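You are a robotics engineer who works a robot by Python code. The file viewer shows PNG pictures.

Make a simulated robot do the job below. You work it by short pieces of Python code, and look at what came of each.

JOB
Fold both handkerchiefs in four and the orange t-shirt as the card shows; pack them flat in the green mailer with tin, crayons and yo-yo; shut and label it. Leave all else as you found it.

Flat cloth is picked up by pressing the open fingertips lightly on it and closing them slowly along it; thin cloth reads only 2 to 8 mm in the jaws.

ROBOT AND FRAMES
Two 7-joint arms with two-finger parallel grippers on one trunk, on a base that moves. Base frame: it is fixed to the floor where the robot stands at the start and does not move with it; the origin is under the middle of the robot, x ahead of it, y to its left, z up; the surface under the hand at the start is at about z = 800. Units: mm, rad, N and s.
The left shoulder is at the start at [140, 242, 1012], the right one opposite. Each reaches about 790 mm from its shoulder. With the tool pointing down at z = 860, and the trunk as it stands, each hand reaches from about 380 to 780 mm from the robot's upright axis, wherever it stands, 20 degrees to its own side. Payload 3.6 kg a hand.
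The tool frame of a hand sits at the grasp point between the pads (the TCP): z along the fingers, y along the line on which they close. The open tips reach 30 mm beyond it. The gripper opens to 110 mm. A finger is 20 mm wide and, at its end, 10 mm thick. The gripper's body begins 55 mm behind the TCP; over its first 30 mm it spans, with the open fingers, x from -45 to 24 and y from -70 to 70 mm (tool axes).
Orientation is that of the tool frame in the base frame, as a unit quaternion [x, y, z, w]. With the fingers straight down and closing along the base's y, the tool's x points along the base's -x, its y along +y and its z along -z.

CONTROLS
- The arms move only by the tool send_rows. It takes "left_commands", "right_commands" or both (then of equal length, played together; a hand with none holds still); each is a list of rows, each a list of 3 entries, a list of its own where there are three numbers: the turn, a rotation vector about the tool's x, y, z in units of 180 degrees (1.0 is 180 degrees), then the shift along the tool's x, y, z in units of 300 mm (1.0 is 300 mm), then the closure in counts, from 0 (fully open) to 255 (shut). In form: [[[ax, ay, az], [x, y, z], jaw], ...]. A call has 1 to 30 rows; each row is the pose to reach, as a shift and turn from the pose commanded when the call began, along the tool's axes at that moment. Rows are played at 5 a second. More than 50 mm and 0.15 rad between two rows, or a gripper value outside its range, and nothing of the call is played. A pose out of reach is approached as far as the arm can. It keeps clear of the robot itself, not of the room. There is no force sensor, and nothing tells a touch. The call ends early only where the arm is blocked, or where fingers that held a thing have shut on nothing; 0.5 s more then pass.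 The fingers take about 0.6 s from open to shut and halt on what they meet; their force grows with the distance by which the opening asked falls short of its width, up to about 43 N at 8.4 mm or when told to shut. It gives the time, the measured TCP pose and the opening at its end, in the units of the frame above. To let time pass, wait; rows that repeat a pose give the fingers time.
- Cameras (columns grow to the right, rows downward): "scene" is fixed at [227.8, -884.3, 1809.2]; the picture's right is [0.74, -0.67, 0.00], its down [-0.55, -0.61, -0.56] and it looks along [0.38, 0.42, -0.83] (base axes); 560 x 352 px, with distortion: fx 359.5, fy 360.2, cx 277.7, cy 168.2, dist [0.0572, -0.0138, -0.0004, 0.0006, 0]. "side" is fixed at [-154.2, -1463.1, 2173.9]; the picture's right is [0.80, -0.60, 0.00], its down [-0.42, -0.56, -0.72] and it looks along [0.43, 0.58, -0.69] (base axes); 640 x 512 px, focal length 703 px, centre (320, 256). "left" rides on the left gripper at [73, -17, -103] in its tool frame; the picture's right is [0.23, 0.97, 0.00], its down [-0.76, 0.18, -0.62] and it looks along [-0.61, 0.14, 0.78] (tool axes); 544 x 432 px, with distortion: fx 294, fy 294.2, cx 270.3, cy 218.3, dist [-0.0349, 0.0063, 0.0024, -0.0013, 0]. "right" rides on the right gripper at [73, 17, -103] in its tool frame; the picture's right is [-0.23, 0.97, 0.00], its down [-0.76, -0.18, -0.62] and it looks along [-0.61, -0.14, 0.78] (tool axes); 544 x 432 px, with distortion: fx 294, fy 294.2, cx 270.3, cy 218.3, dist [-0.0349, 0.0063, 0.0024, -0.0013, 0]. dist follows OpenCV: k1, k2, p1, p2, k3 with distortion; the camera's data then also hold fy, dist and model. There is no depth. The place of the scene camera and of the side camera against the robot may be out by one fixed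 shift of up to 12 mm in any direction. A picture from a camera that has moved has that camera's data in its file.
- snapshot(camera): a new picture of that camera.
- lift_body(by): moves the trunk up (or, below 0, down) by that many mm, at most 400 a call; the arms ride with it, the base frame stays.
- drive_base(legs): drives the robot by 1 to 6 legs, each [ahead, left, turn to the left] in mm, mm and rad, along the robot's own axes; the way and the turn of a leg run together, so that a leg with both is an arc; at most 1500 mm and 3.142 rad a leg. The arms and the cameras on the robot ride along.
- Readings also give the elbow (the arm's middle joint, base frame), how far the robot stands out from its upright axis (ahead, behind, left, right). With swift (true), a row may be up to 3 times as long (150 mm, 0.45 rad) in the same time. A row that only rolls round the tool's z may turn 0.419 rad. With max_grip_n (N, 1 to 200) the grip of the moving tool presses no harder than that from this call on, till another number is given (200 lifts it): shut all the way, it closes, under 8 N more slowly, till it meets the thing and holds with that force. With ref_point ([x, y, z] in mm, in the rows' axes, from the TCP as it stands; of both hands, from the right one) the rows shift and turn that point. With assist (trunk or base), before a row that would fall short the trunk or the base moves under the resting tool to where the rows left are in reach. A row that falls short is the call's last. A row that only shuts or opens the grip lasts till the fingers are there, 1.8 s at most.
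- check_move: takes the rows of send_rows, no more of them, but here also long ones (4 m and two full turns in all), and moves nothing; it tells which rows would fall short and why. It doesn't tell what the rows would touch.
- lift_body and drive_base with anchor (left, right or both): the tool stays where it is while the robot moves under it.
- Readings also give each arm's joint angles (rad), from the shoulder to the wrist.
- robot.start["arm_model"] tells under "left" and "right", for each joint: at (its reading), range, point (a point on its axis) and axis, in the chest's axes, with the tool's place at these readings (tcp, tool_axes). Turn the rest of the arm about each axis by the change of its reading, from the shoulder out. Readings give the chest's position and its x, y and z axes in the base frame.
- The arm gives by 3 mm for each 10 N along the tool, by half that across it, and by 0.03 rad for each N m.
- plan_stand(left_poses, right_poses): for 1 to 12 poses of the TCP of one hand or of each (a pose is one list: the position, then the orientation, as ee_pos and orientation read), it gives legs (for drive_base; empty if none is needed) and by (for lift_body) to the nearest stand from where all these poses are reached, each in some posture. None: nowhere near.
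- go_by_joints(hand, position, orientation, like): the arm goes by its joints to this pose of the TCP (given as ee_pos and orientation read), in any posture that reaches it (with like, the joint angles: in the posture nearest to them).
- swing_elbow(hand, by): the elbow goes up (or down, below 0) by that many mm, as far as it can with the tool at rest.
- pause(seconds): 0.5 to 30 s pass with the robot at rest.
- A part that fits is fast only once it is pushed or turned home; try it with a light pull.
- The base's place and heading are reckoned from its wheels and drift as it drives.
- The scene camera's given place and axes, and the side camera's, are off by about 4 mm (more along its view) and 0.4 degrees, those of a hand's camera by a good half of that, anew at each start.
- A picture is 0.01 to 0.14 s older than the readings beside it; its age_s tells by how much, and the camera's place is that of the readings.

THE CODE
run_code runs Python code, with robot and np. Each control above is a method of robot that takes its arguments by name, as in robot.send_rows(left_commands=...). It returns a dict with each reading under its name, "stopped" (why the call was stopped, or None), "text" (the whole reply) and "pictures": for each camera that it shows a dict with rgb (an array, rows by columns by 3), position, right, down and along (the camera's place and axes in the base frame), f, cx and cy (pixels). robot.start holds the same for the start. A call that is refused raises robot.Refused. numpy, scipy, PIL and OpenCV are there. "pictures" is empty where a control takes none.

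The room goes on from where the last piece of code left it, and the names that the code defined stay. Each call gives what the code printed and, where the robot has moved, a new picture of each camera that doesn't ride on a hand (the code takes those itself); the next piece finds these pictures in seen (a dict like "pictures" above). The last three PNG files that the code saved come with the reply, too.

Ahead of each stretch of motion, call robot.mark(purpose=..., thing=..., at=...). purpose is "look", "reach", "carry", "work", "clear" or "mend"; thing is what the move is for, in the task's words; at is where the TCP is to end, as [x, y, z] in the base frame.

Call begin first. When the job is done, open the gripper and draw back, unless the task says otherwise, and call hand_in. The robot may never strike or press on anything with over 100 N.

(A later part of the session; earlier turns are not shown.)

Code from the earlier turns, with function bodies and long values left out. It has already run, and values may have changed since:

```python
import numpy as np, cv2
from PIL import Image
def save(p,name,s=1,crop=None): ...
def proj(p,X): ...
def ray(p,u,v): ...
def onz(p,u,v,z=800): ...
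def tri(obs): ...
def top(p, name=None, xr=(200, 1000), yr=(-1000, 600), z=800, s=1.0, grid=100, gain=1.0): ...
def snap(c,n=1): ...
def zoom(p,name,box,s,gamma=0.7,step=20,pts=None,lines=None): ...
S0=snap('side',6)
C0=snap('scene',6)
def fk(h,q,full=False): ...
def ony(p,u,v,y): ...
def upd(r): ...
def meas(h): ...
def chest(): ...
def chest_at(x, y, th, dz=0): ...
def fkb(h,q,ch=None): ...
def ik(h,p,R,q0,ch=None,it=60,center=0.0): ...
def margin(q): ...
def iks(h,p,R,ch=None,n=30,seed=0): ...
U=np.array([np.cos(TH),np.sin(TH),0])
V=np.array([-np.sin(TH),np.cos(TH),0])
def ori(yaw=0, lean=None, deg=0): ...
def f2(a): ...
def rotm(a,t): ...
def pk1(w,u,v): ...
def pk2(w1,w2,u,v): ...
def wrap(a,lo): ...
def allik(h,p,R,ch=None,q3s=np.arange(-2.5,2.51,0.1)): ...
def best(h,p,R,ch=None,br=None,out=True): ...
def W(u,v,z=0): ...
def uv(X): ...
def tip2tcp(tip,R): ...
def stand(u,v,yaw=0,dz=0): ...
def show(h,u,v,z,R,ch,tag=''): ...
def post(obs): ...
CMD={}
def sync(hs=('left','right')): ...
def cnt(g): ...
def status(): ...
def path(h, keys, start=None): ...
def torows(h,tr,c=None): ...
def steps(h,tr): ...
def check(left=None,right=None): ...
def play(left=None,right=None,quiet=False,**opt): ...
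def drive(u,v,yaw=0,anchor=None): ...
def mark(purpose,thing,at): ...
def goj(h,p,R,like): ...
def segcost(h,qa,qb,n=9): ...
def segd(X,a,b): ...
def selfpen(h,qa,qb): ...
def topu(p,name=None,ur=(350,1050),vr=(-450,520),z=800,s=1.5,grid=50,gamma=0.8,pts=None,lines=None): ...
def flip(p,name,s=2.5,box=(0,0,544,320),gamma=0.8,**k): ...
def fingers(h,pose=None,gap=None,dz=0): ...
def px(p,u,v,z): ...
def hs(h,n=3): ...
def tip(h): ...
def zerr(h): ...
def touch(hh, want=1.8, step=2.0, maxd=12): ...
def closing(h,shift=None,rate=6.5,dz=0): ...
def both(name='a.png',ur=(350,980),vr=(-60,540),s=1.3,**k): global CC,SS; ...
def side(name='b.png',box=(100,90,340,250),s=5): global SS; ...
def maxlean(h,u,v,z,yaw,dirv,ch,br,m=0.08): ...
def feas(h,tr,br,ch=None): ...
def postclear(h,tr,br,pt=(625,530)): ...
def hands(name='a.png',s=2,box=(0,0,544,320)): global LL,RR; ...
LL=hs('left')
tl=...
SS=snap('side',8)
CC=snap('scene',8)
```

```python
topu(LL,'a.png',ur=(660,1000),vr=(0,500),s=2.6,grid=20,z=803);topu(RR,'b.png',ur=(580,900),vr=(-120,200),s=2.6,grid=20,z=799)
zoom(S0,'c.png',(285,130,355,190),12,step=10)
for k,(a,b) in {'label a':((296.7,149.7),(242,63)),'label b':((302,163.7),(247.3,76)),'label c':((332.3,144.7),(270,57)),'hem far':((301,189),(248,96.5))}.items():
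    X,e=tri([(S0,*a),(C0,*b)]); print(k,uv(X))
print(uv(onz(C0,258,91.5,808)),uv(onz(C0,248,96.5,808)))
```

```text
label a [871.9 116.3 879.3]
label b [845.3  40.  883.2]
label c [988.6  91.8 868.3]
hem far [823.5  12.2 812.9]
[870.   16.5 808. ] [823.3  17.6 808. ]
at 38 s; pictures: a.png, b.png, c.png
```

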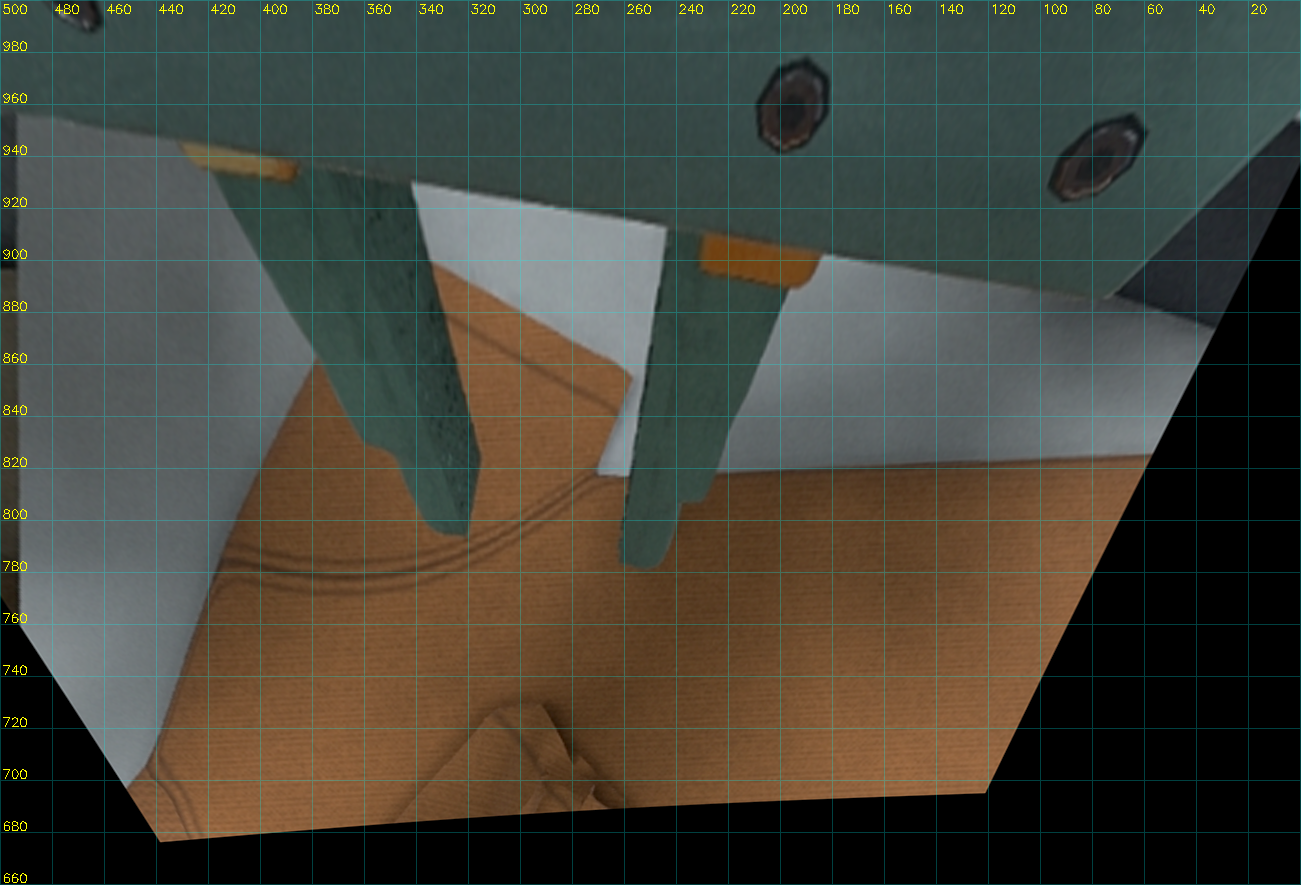

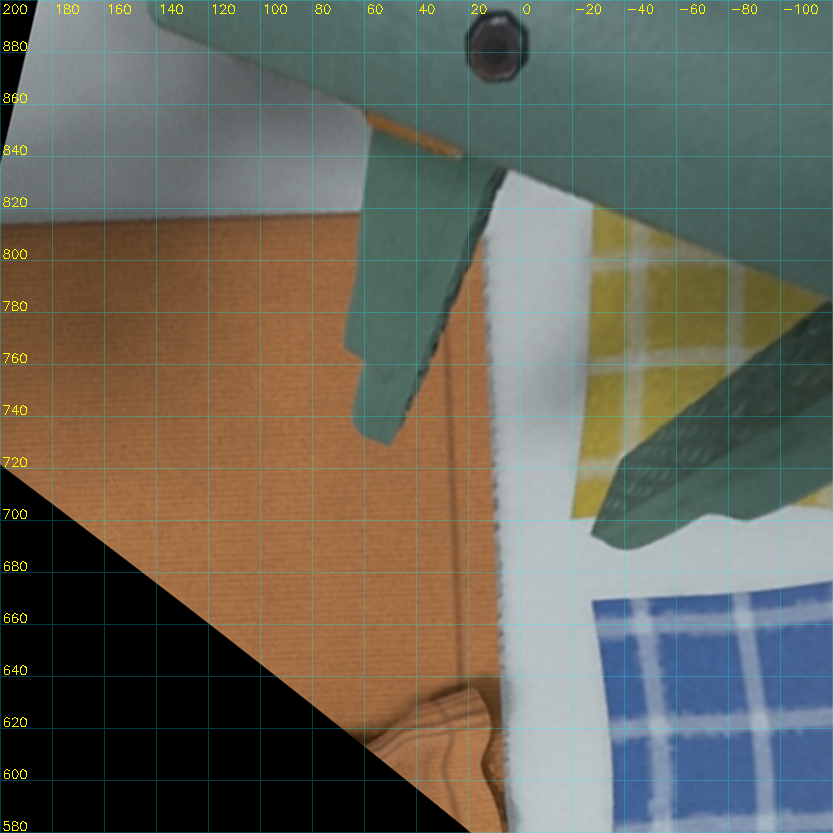

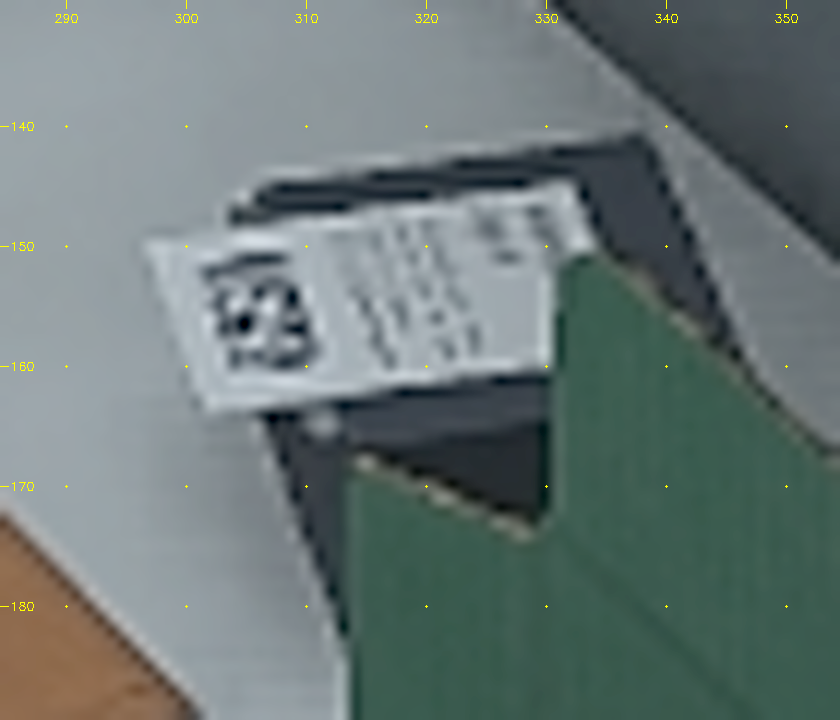

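```python
def D(a): a=np.radians(a); return U*np.cos(a)+V*np.sin(a)
RLs=ori(-120,D(240),10); RRs=ori(-135,D(225),12)
for ub in (117,137):
    ch=stand(ub,135)
    show('left',860,314,803,RLs,ch); show('right',799,35,799,RRs,ch)
    show('left',652,324,822,ori(-60,D(210),30),ch); show('right',720,46,815,ori(-45,D(225),35),ch)
```

```text
l  860 314  | [1.93, 0.12, -1.6, 0.61, -2.32, 1.9, 0.92] el[572.0, 389.0, 1018.0] m0.53 | [1.93, 0.12, -1.6, 0.61, 2.04, -1.9, -1.0] el[572.0, 389.0, 1018.0] m0.53
r  799 35  | [1.93, 0.4, -1.6, 1.27, -2.04, 1.61, -0.39] el[560.0, -200.0, 1018.0] m0.80 | [1.54, 0.28, -0.9, 1.27, 1.79, -2.18, -2.4] el[553.0, -168.0, 919.0] m0.61
l  652 324  | [2.66, 0.4, -2.4, 2.23, -2.11, 1.29, -2.84] el[490.0, 481.0, 1198.0] m0.17 | [2.49, 0.54, -2.2, 2.23, 1.78, -1.57, 1.08] el[503.0, 518.0, 1150.0] m0.28
r  720 46  | [2.21, 0.72, -2.0, 1.99, -2.03, 0.86, -1.18] el[505.0, -291.0, 1076.0] m0.52 | [2.21, 0.72, -2.0, 1.99, 1.56, -0.86, 2.42] el[505.0, -291.0, 1076.0] m0.52
l  860 314  | [1.98, 0.23, -1.7, 0.86, -2.22, 1.87, 1.07] el[589.0, 423.0, 1029.0] m0.63 | [1.94, 0.24, -1.6, 0.86, 2.06, -1.93, -0.85] el[589.0, 424.0, 1019.0] m0.64
r  799 35  | [2.0, 0.45, -1.7, 1.39, -1.96, 1.53, -0.28] el[574.0, -213.0, 1034.0] m0.85 | [1.57, 0.36, -1.0, 1.39, 1.86, -2.13, -2.33] el[570.0, -190.0, 926.0] m0.67
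l  652 324  | [2.68, 0.39, -2.4, 2.3, -2.13, 1.3, -2.77] el[505.0, 480.0, 1204.0] m0.17 | [2.59, 0.48, -2.3, 2.3, 1.76, -1.45, 1.12] el[514.0, 502.0, 1179.0] m0.21
r  720 46  | [2.3, 0.72, -2.1, 2.07, -2.06, 0.8, -1.05] el[520.0, -291.0, 1095.0] m0.44 | [2.3, 0.72, -2.1, 2.07, 1.5, -0.8, 2.51] el[520.0, -291.0, 1095.0] m0.44
at 38 s; pictures: none, as the robot has not moved
```

```python
tl=path('left',[(W(856,316,840),RLs,33,15)]); tr=path('right',[(W(770,38,880),ori(-100,D(225),8),36,10),(W(797,36,838),RRs,33,5)])
check(tl,tr)
mark('reach','orange t-shirt',W(860,314,832))
play(tl,tr)
hands()
def hover(name='b.png',zl=803,zr=799,r=70,hh=('left','right')):
    ims=[]
    for h,p,z in (('left',LL,zl),('right',RR,zr)):
        if h not in hh: continue
        t=uv(tip(h)); L=[uv(np.array(l)) for l in fingers(h,CMD[h]) if len(l)==5]
        ims.append(topu(p,None,ur=(t[0]-r,t[0]+r),vr=(t[1]-r,t[1]+r),s=380/r,grid=10 if r<90 else 20,z=z,lines=L))
    n=min(i.shape[0] for i in ims); Image.fromarray(np.hstack([i[:n] for i in ims])).save(name)
hover()
```

```text
left 15 rows, max step [7.27, 0.13]
right 15 rows, max step [11.61, 0.13]
every row is in reach
l uv [853.6 311.9 869.7] tip [856.2 316.5 840.2] err [0.2 0.4 0.2] 0.004 gap 32.5 q [1.9, 0.17, -1.29, 0.7, 1.91, -2.15, -0.86] el [ 573.5  398.7 1016.1]
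r uv [791.6  31.8 867.4] tip [796.1  36.1 838. ] err [-1.   0.2  0.1] 0.004 gap 33.8 q [1.95, 0.38, -1.5, 1.26, -2.13, 1.76, -0.45] el [ 557.4 -197.2 1027.1]
base [116.7 135.3] -0.7 chest [ 241.2  134.9 1019.4] t 41.9 stopped None
at 42 s; pictures: scene, side, a.png, b.png
```

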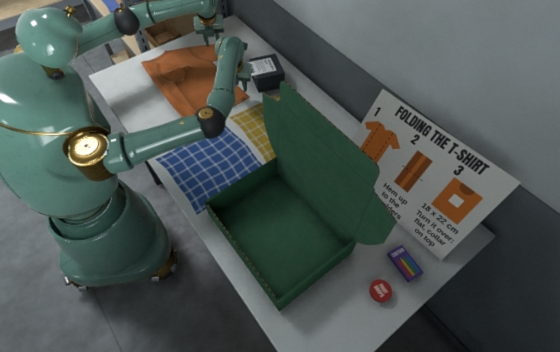

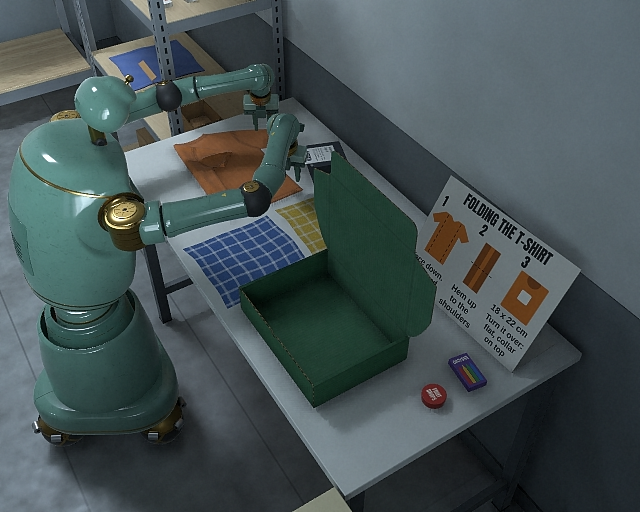

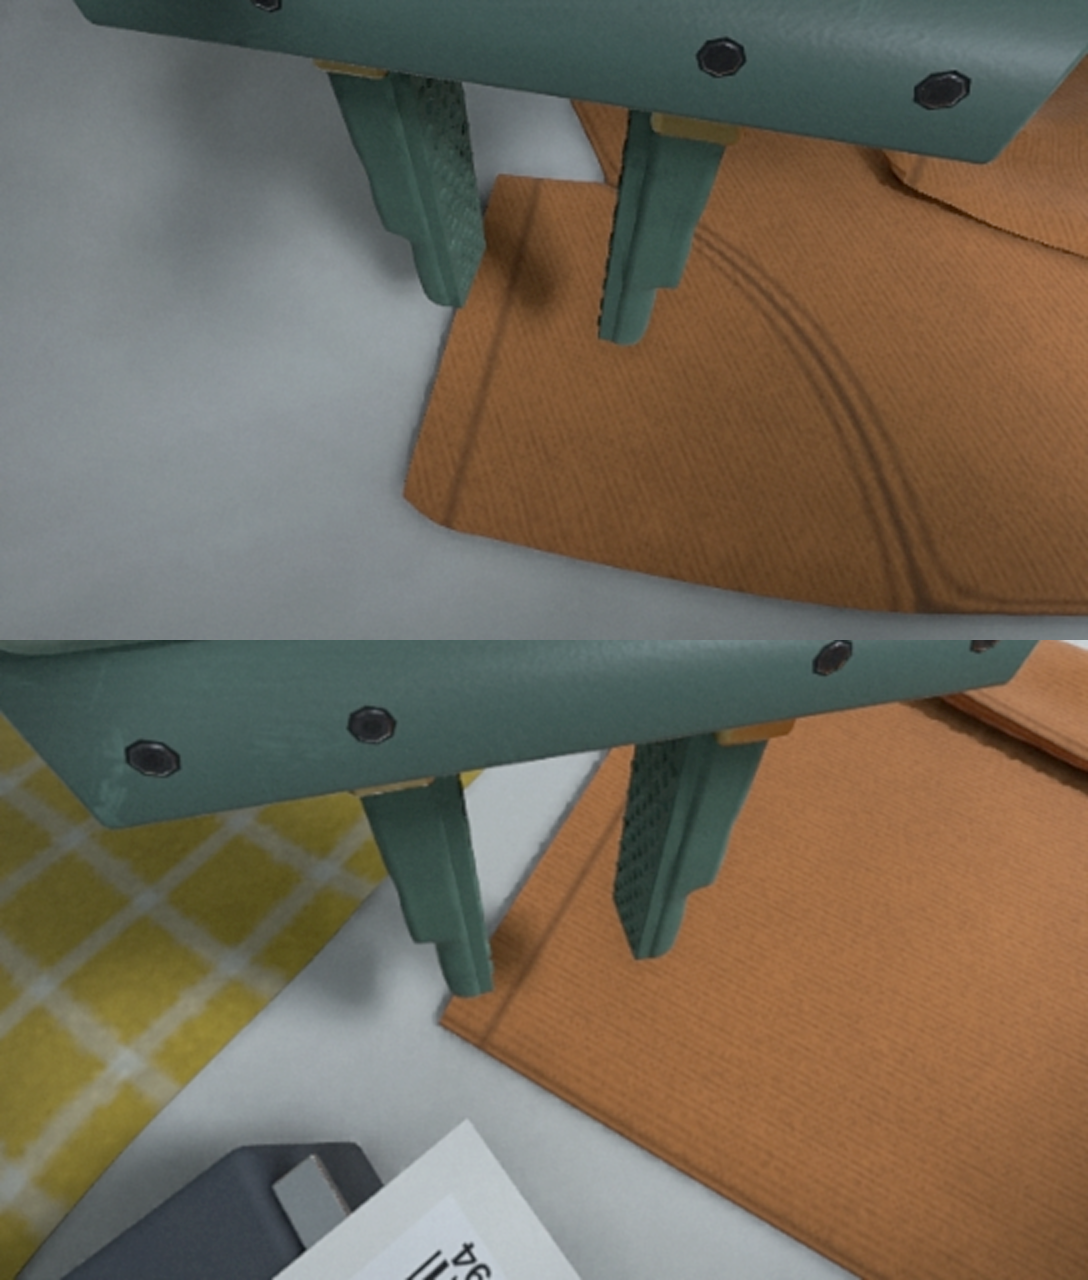

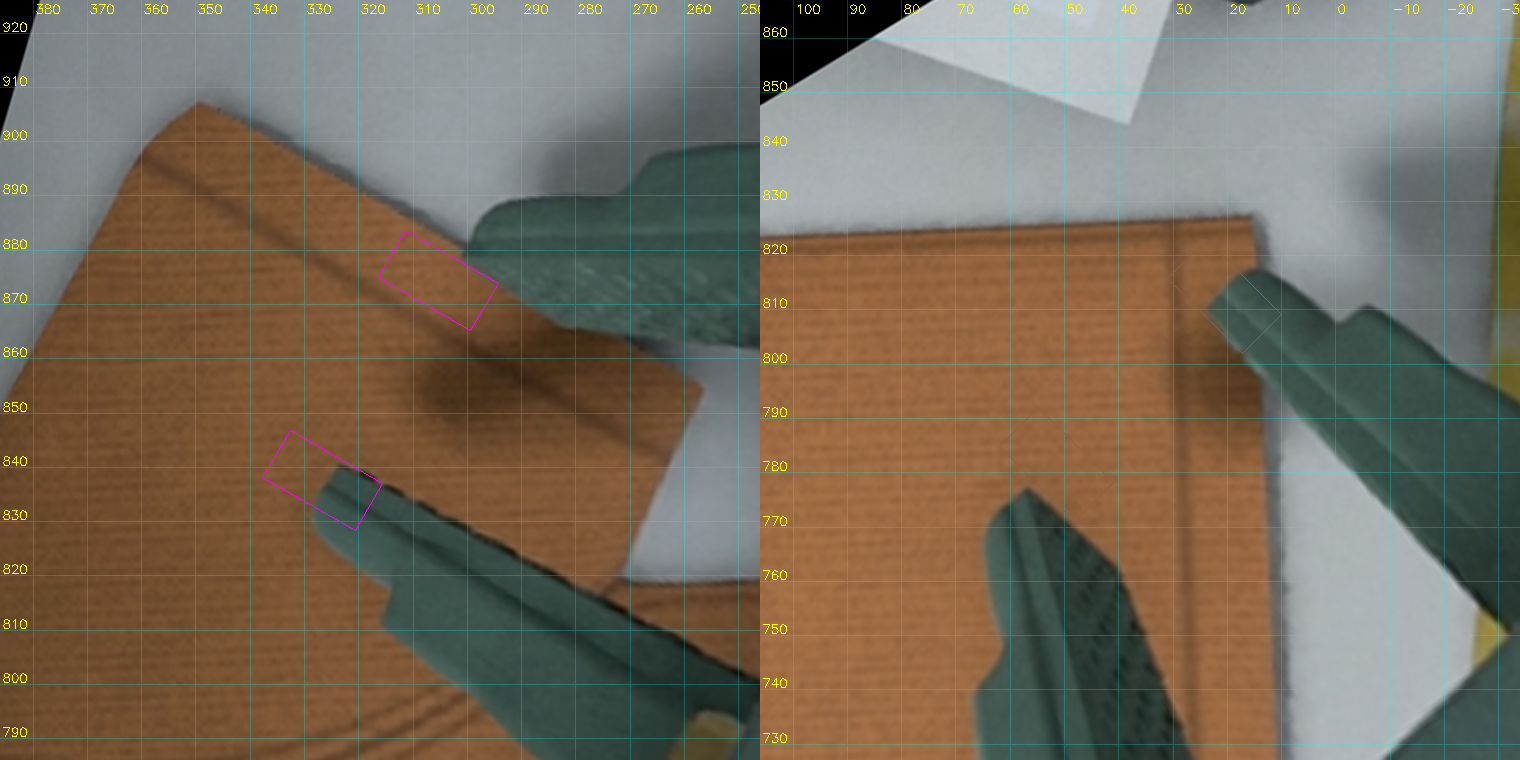

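```python
mark('reach','orange t-shirt',W(860,314,833))
play(path('left',[(W(860,318,803.5),None,None,4)]),path('right',[(W(808,40,800),None,None,4)]),quiet=True)
print(zerr('left'),zerr('right'))
touch(['left','right'],want=1.8)
mark('work','orange t-shirt',CMD['left'][0])
play(closing('left',D(150)*13),closing('right',D(135)*13))
hands(s=3,box=(70,20,470,280))
```

```text
-0.1 0.6
{'left': (801.5, 1.3), 'right': (798.0, 1.2)}
{'left': (801.5, 1.2), 'right': (797.2, 1.9)}
{'left': (800.7, 1.8), 'right': (797.2, 2.0)}
l uv [846.4 318.9 832.3] tip [849.1 323.4 802.8] err [ 0.3 -1.1  2.1] 0.004 gap 4.3 q [1.82, 0.23, -1.29, 0.81, 1.86, -2.09, -0.84] el [570.8 418.4 992. ]
r uv [793.9  44.7 828.5] tip [798.4  49.  799.2] err [-0.5 -0.1  2. ] 0.006 gap 1.6 q [1.88, 0.34, -1.5, 1.24, -2.15, 1.68, -0.41] el [ 560.5 -187.1 1004.9]
base [116.7 135.3] -0.7 chest [ 240.7  134.5 1019.4] t 46.7 stopped None
at 47 s; pictures: scene, side, a.png
```

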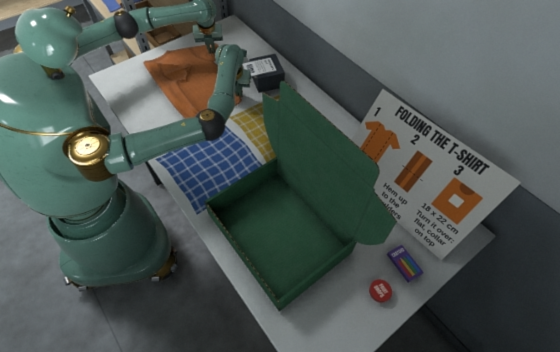

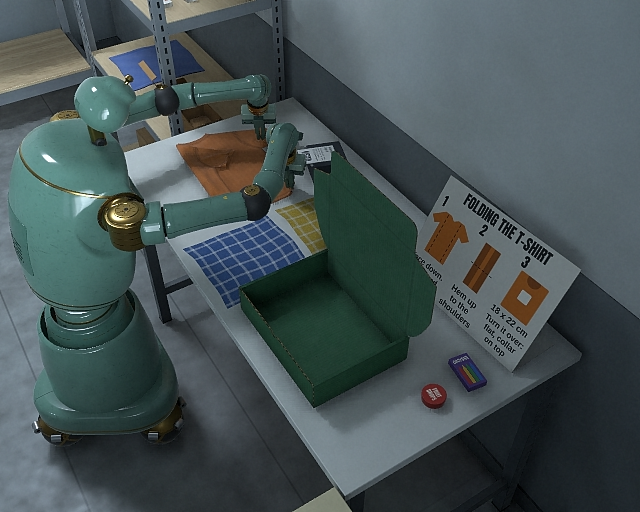

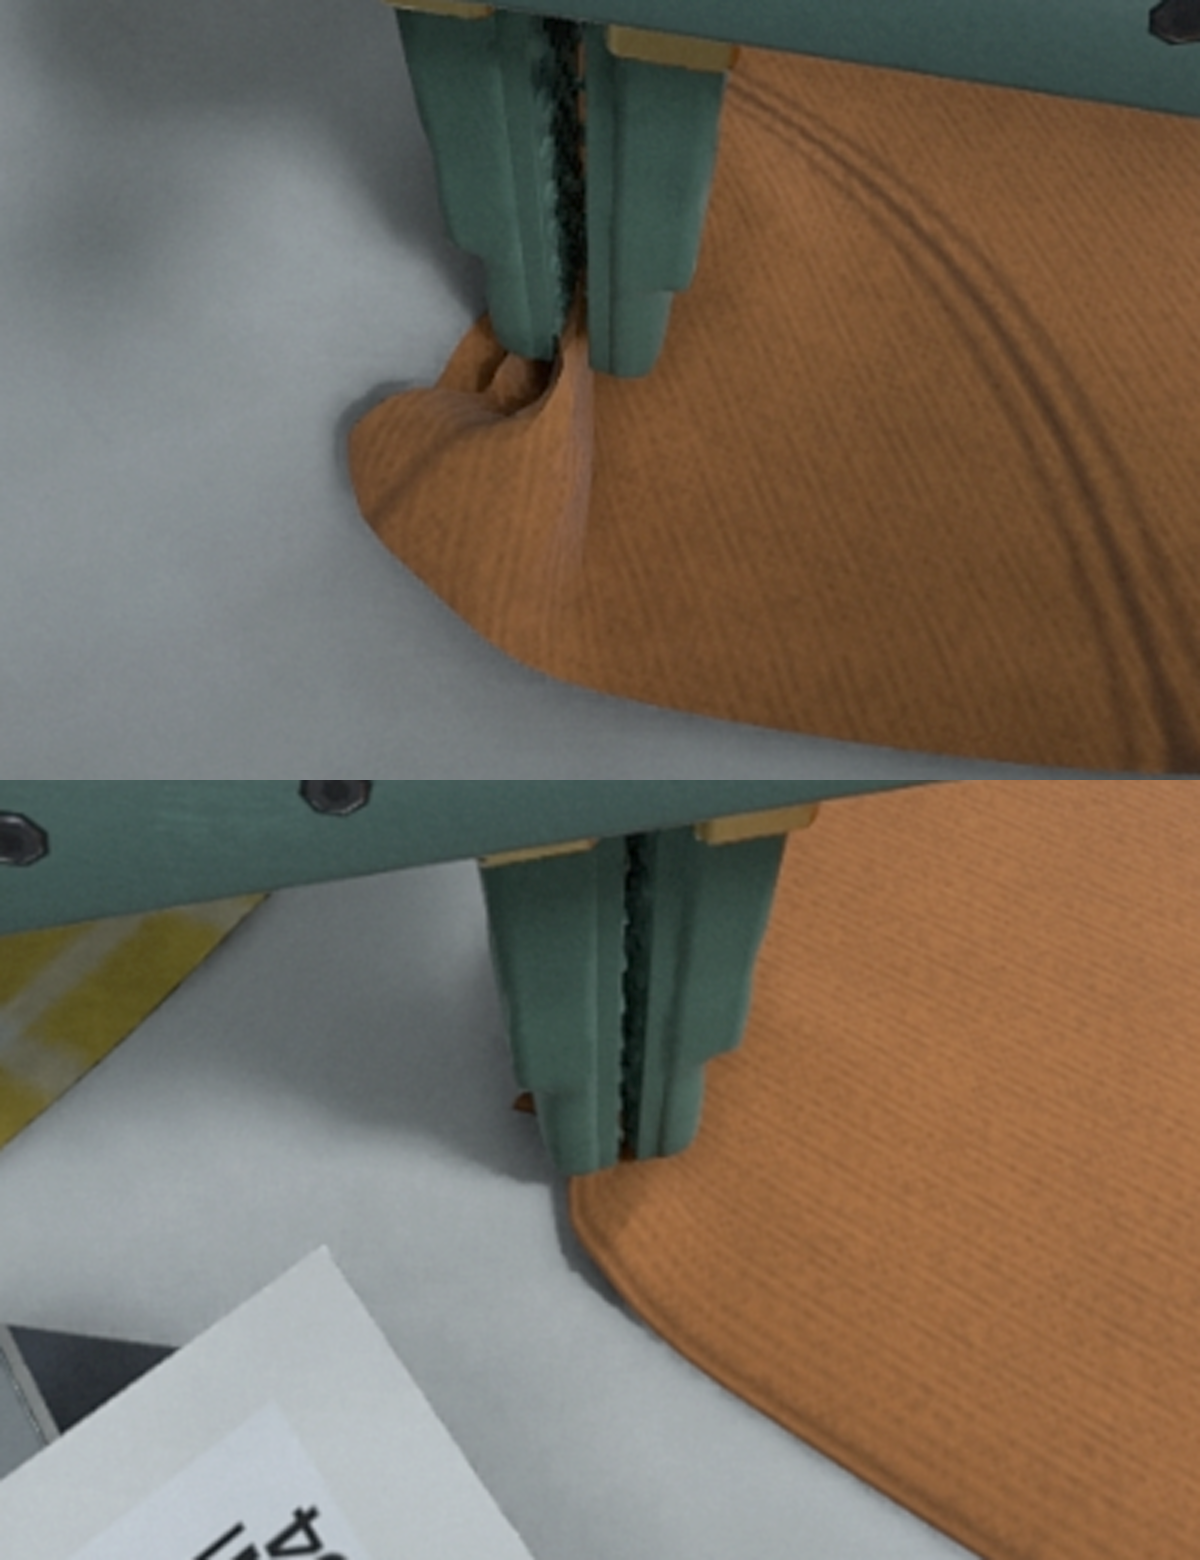

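```python
tl=path('left',[(W(832,324,852),ori(-110,D(235),10),None,4),(W(790,324,885),ori(-98,D(220),12),None,3),(W(742,325,892),ori(-88,D(200),16),None,3)])
tr=path('right',[(W(792,48,822),ori(-120,D(225),12),None,4),(W(776,46,835),ori(-103,D(215),14),None,3),(W(755,45,839),ori(-86,D(205),18),None,3)])
check(tl,tr)
mark('work','orange t-shirt',tl[-1][0])
play(tl,tr)
hands(); side(box=(160,100,330,230),s=7);
```

```text
left 10 rows, max step [20.23, 0.07]
right 10 rows, max step [8.41, 0.1]
every row is in reach
l uv [734.5 322.5 920.5] tip [742.3 325.4 891.7] err [ 0.3  0.4 -0.3] 0.004 gap 4.0 q [2.01, 0.65, -1.42, 1.71, 2.14, -2.14, 0.24] el [ 526.8  540.  1043. ]
r uv [745.7  41.1 867.6] tip [754.   45.1 839.1] err [-0.9  0.1  0.1] 0.005 gap 1.6 q [2.0, 0.5, -1.58, 1.64, -2.18, 1.63, -0.98] el [ 543.4 -232.6 1037.8]
base [116.7 135.3] -0.7 chest [ 241.8  134.9 1018.5] t 49.2 stopped None
at 50 s; pictures: scene, side, a.png, b.png
```

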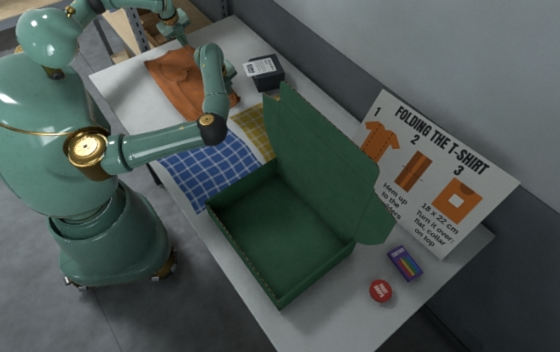

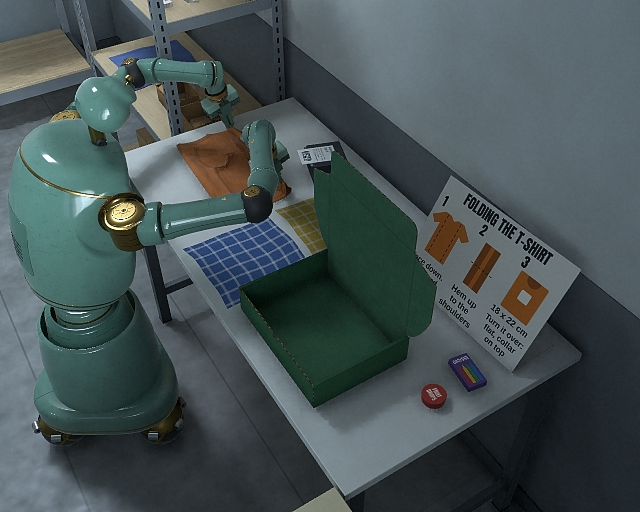

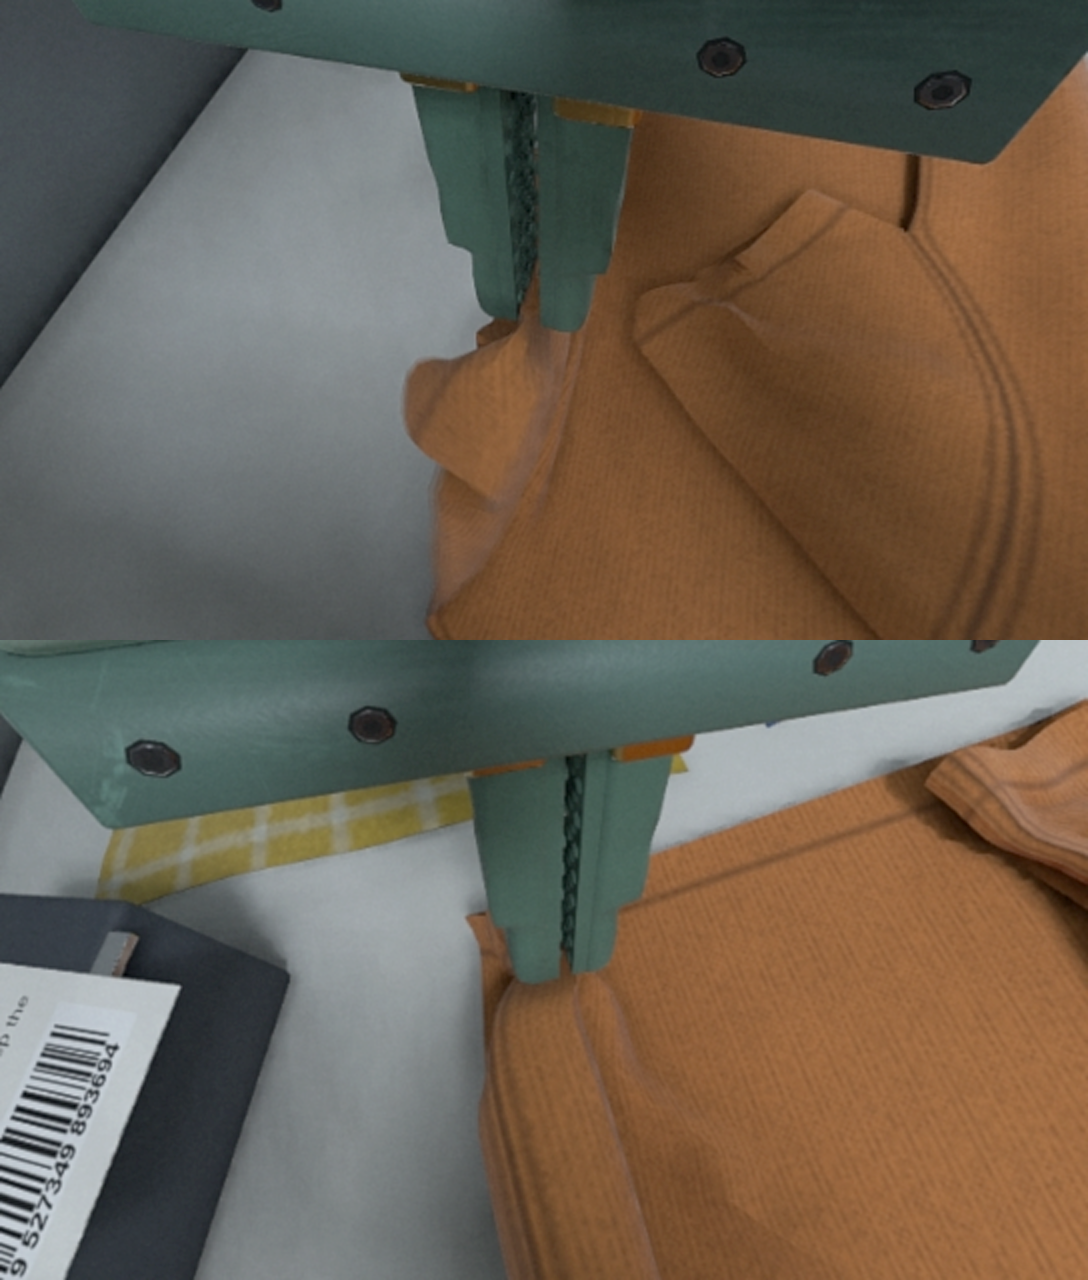

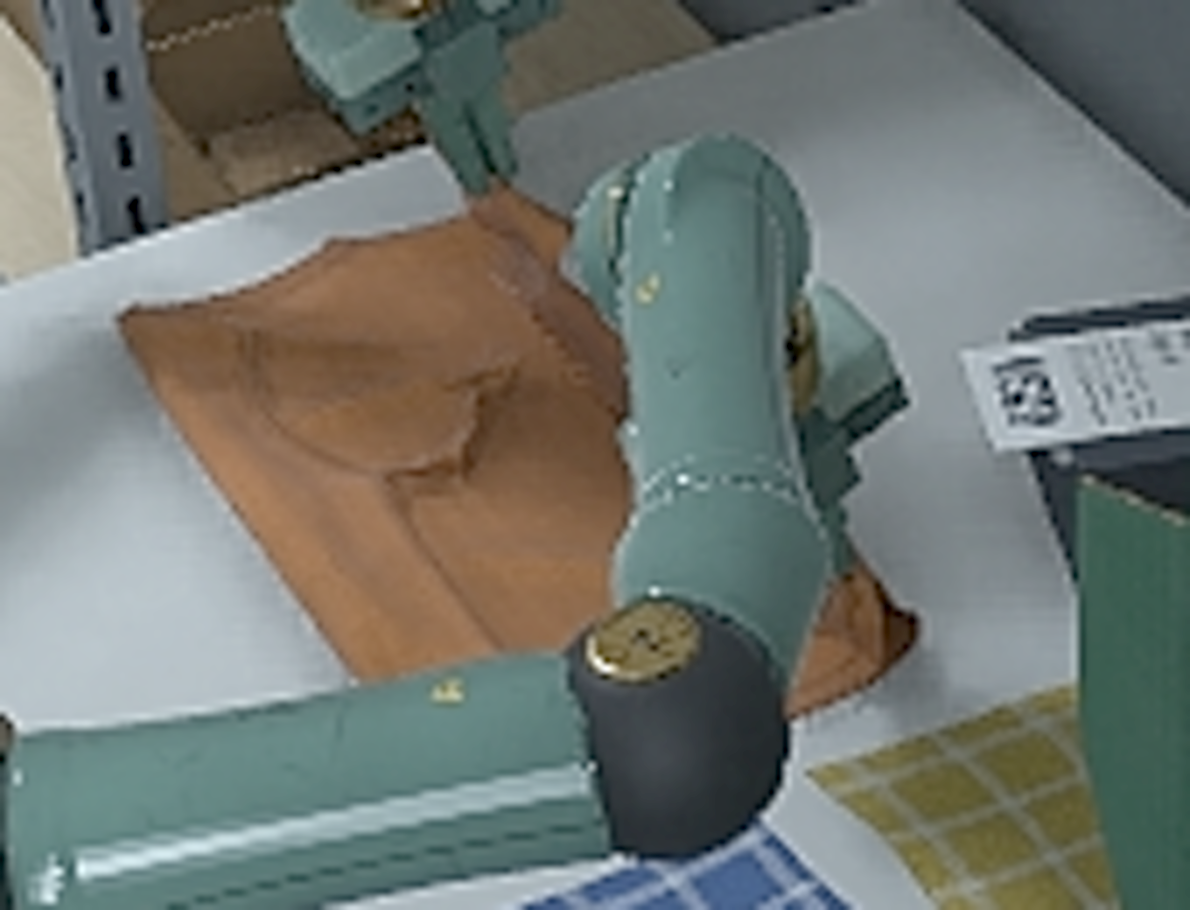

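```python
tl=path('left',[(W(700,326,878),ori(-76,D(205),22),None,3),(W(668,327,850),ori(-66,D(208),27),None,3),(W(655,328,828),ori(-60,D(210),30),None,2)])
tr=path('right',[(W(732,43,838),ori(-76,D(195),26),None,3),(W(712,41,830),ori(-68,D(195),34),None,3),(W(703,40,822),ori(-65,D(195),38),None,2)])
check(tl,tr)
mark('work','orange t-shirt',tl[-1][0])
play(tl,tr)
hands(); both('b.png')
a=topu(LL,None,ur=(560,820),vr=(150,500),s=2.4,grid=20,z=808);b=topu(RR,None,ur=(560,820),vr=(-30,300),s=2.4,grid=20,z=804)
Image.fromarray(np.hstack([a,b])).save('c.png')
```

```text
left 8 rows, max step [16.42, 0.08]
right 8 rows, max step [9.49, 0.08]
every row is in reach
l uv [642.2 321.3 853.6] tip [655.1 328.8 827.6] err [ 0.2  0.8 -0.4] 0.003 gap 4.0 q [2.06, 0.72, -1.71, 2.24, 1.89, -2.11, 1.18] el [ 514.2  559.  1046. ]
r uv [684.6  35.6 845.6] tip [702.5  40.4 822. ] err [-0.6  0.4 -0. ] 0.003 gap 1.6 q [2.0, 0.66, -1.73, 2.17, -2.67, 1.5, -0.8] el [ 520.3 -277.7 1031.1]
base [116.7 135.3] -0.7 chest [ 241.6  134.8 1018.6] t 51.6 stopped None
at 52 s; pictures: scene, side, a.png, b.png, c.png
```

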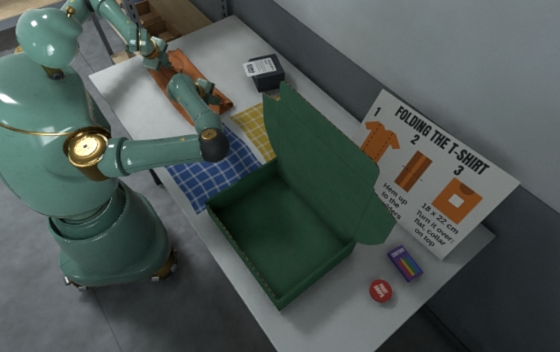

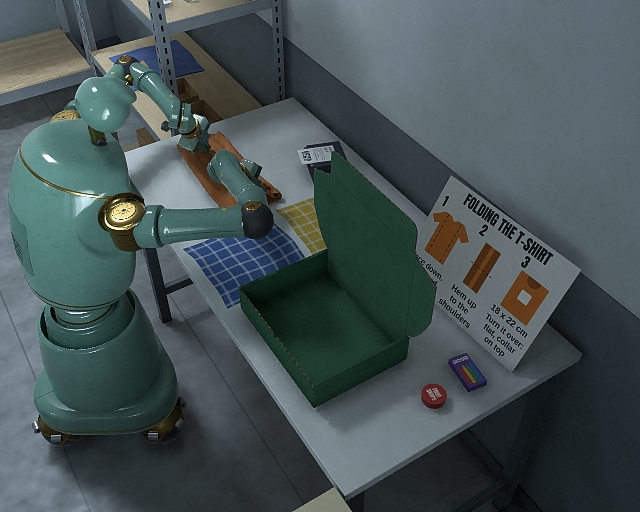

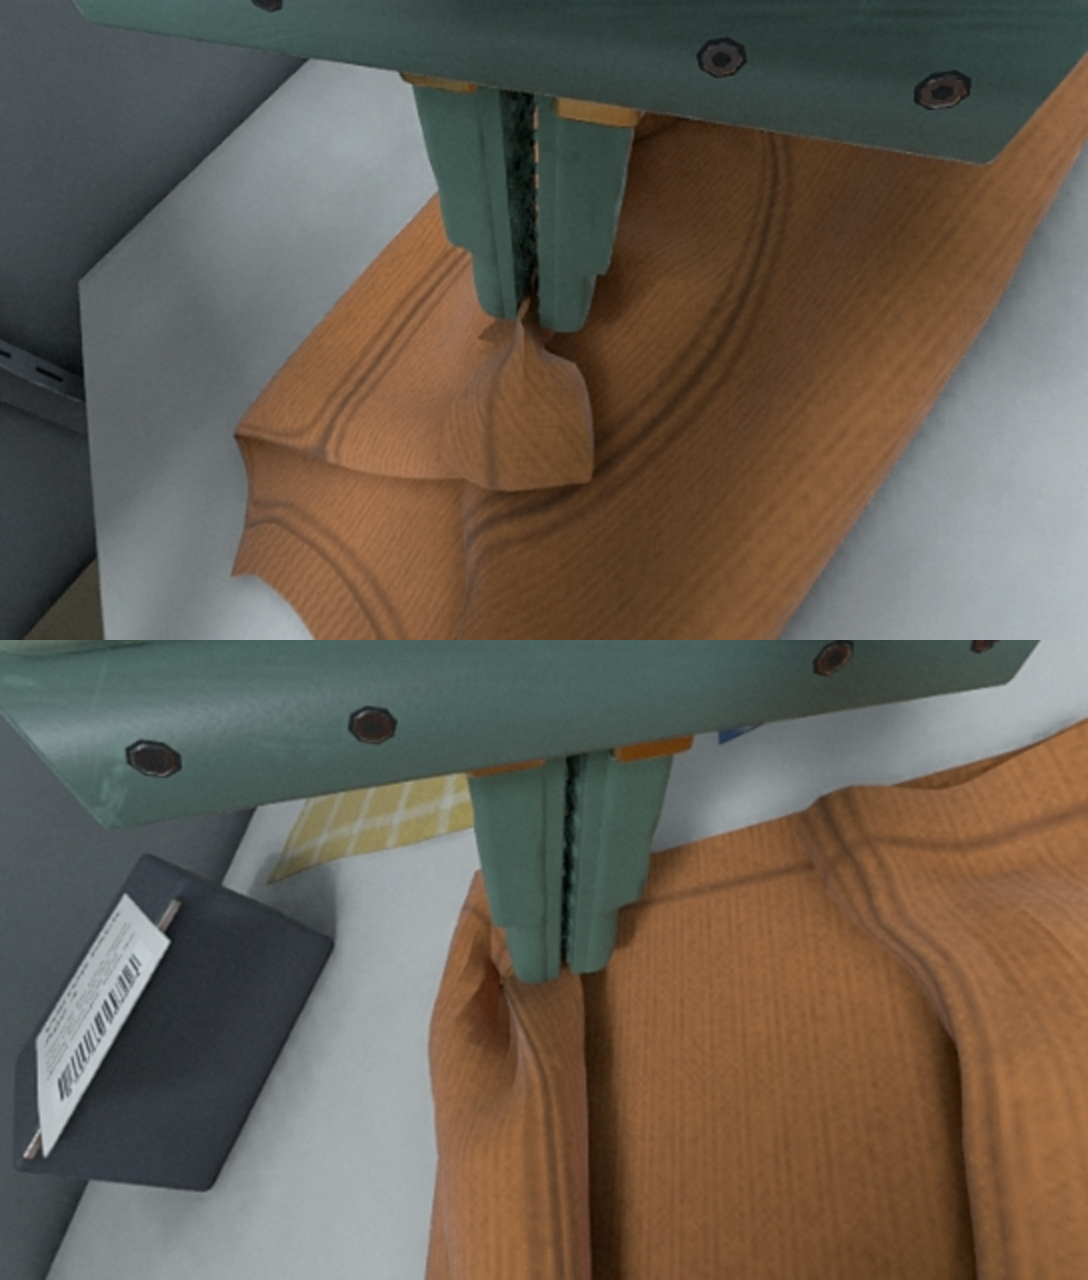

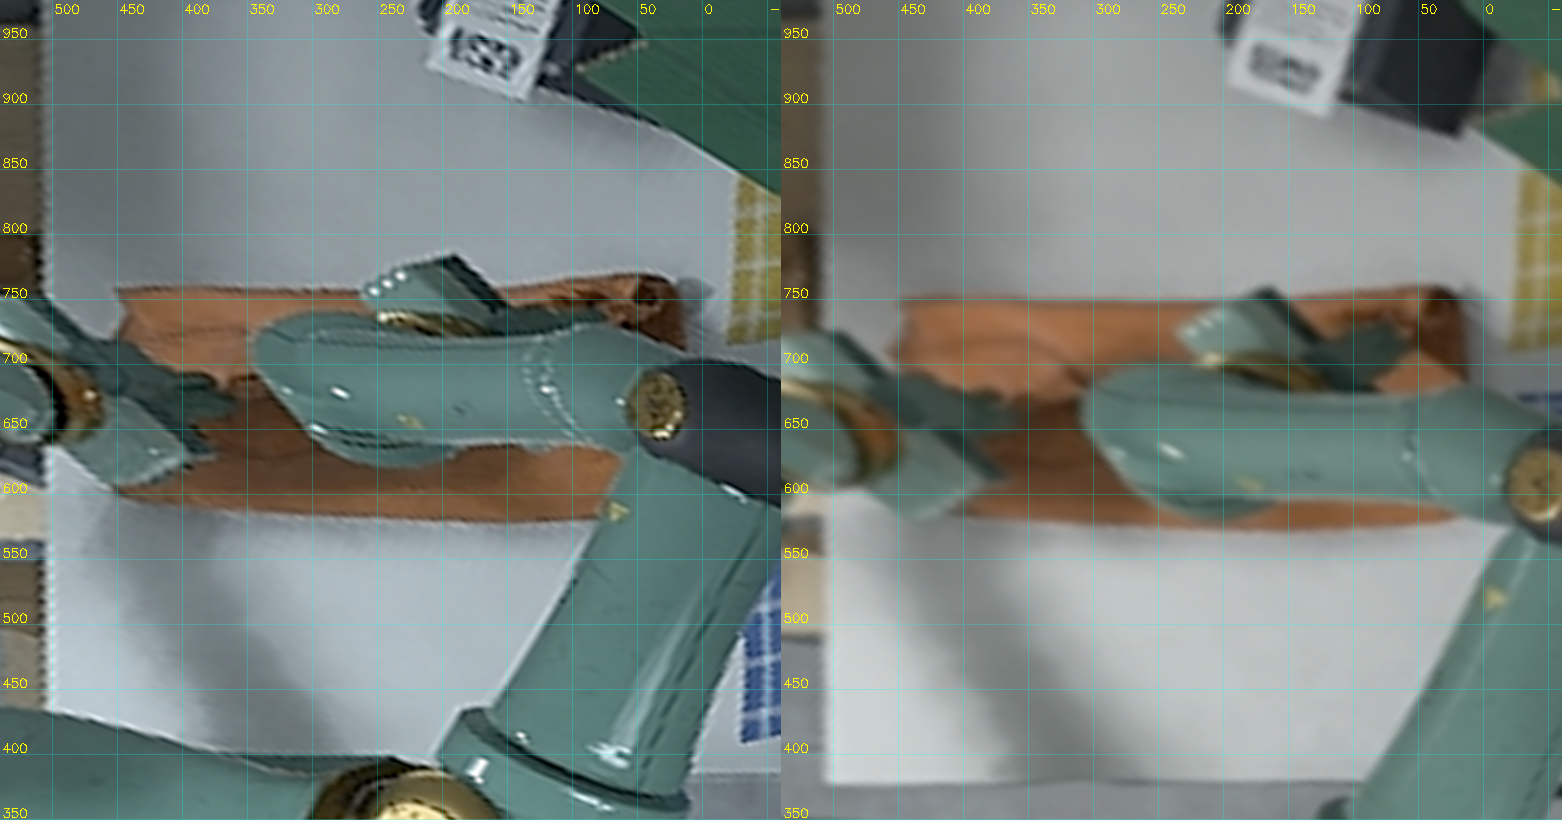

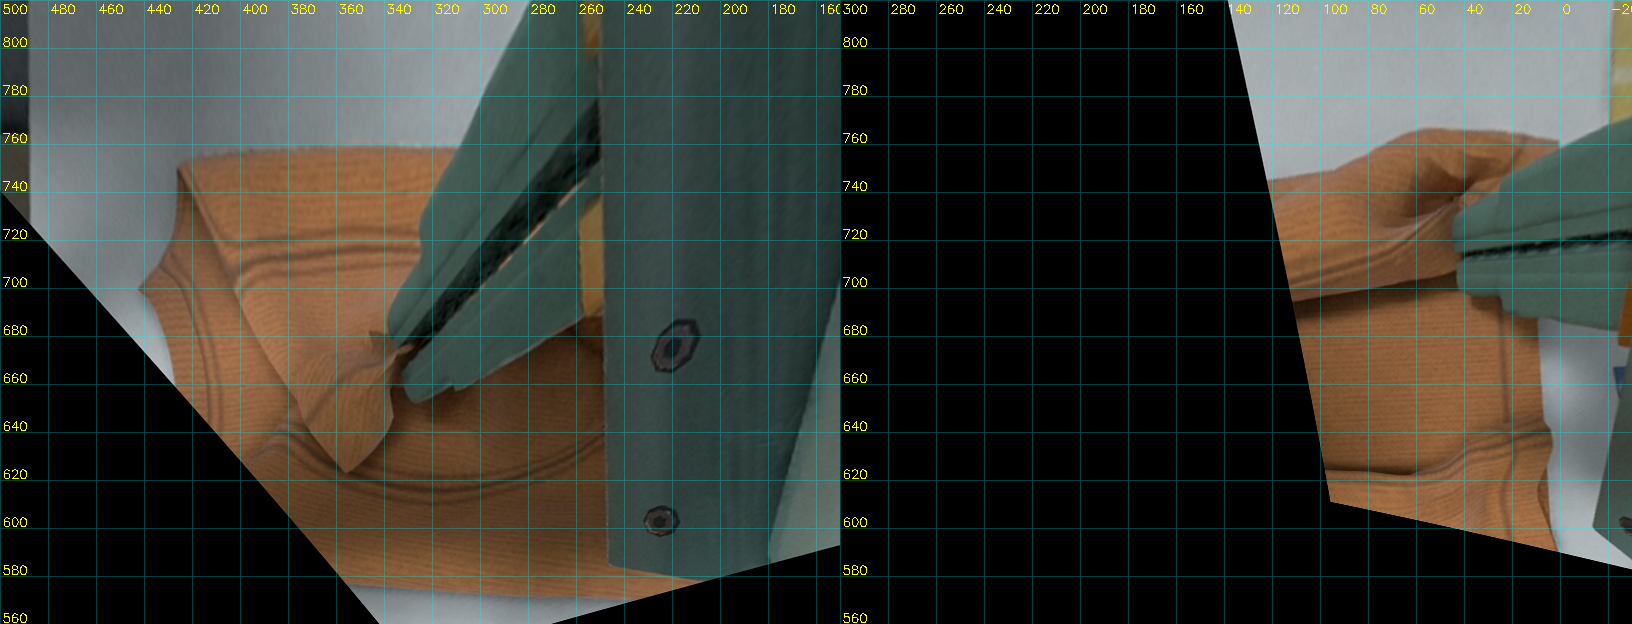

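```python
tl=path('left',[(W(648,324,824),ori(-60,D(210),24),20,2),(W(625,311,818),ori(-60,D(210),12),22,3),(W(598,296,819),ori(-60,D(210),5),22,3),(W(590,300,900),ori(-60),40,4)])
tr=path('right',[(W(696,39,817),ori(-68,D(195),28),18,2),(W(680,36,814),ori(-74,D(190),14),18,3),(W(668,34,820),ori(-80),18,3),(W(690,36,880),ori(-85),18,4)])
check(tl,tr)
mark('clear','orange t-shirt',tl[-1][0])
play(tl,tr)
hands(); both('b.png')
```

```text
left 12 rows, max step [30.45, 0.07]
right 12 rows, max step [23.43, 0.09]
every row is in reach
l uv [590.1 299.5 930.3] tip [590.3 299.3 900.3] err [ 0.1 -0.5  0.3] 0.008 gap 39.7 q [2.23, 0.78, -1.57, 2.09, 2.55, -2.02, 0.96] el [ 493.8  572.3 1088.8]
r uv [688.8  36.7 910.3] tip [688.7  36.7 880.3] err [-1.2  0.7  0.3] 0.004 gap 17.7 q [2.18, 0.43, -1.66, 1.59, -1.96, 1.94, -1.15] el [ 542.6 -212.2 1088. ]
base [116.7 135.3] -0.7 chest [ 241.7  134.6 1018.5] t 54.6 stopped None
at 55 s; pictures: scene, side, a.png, b.png
```

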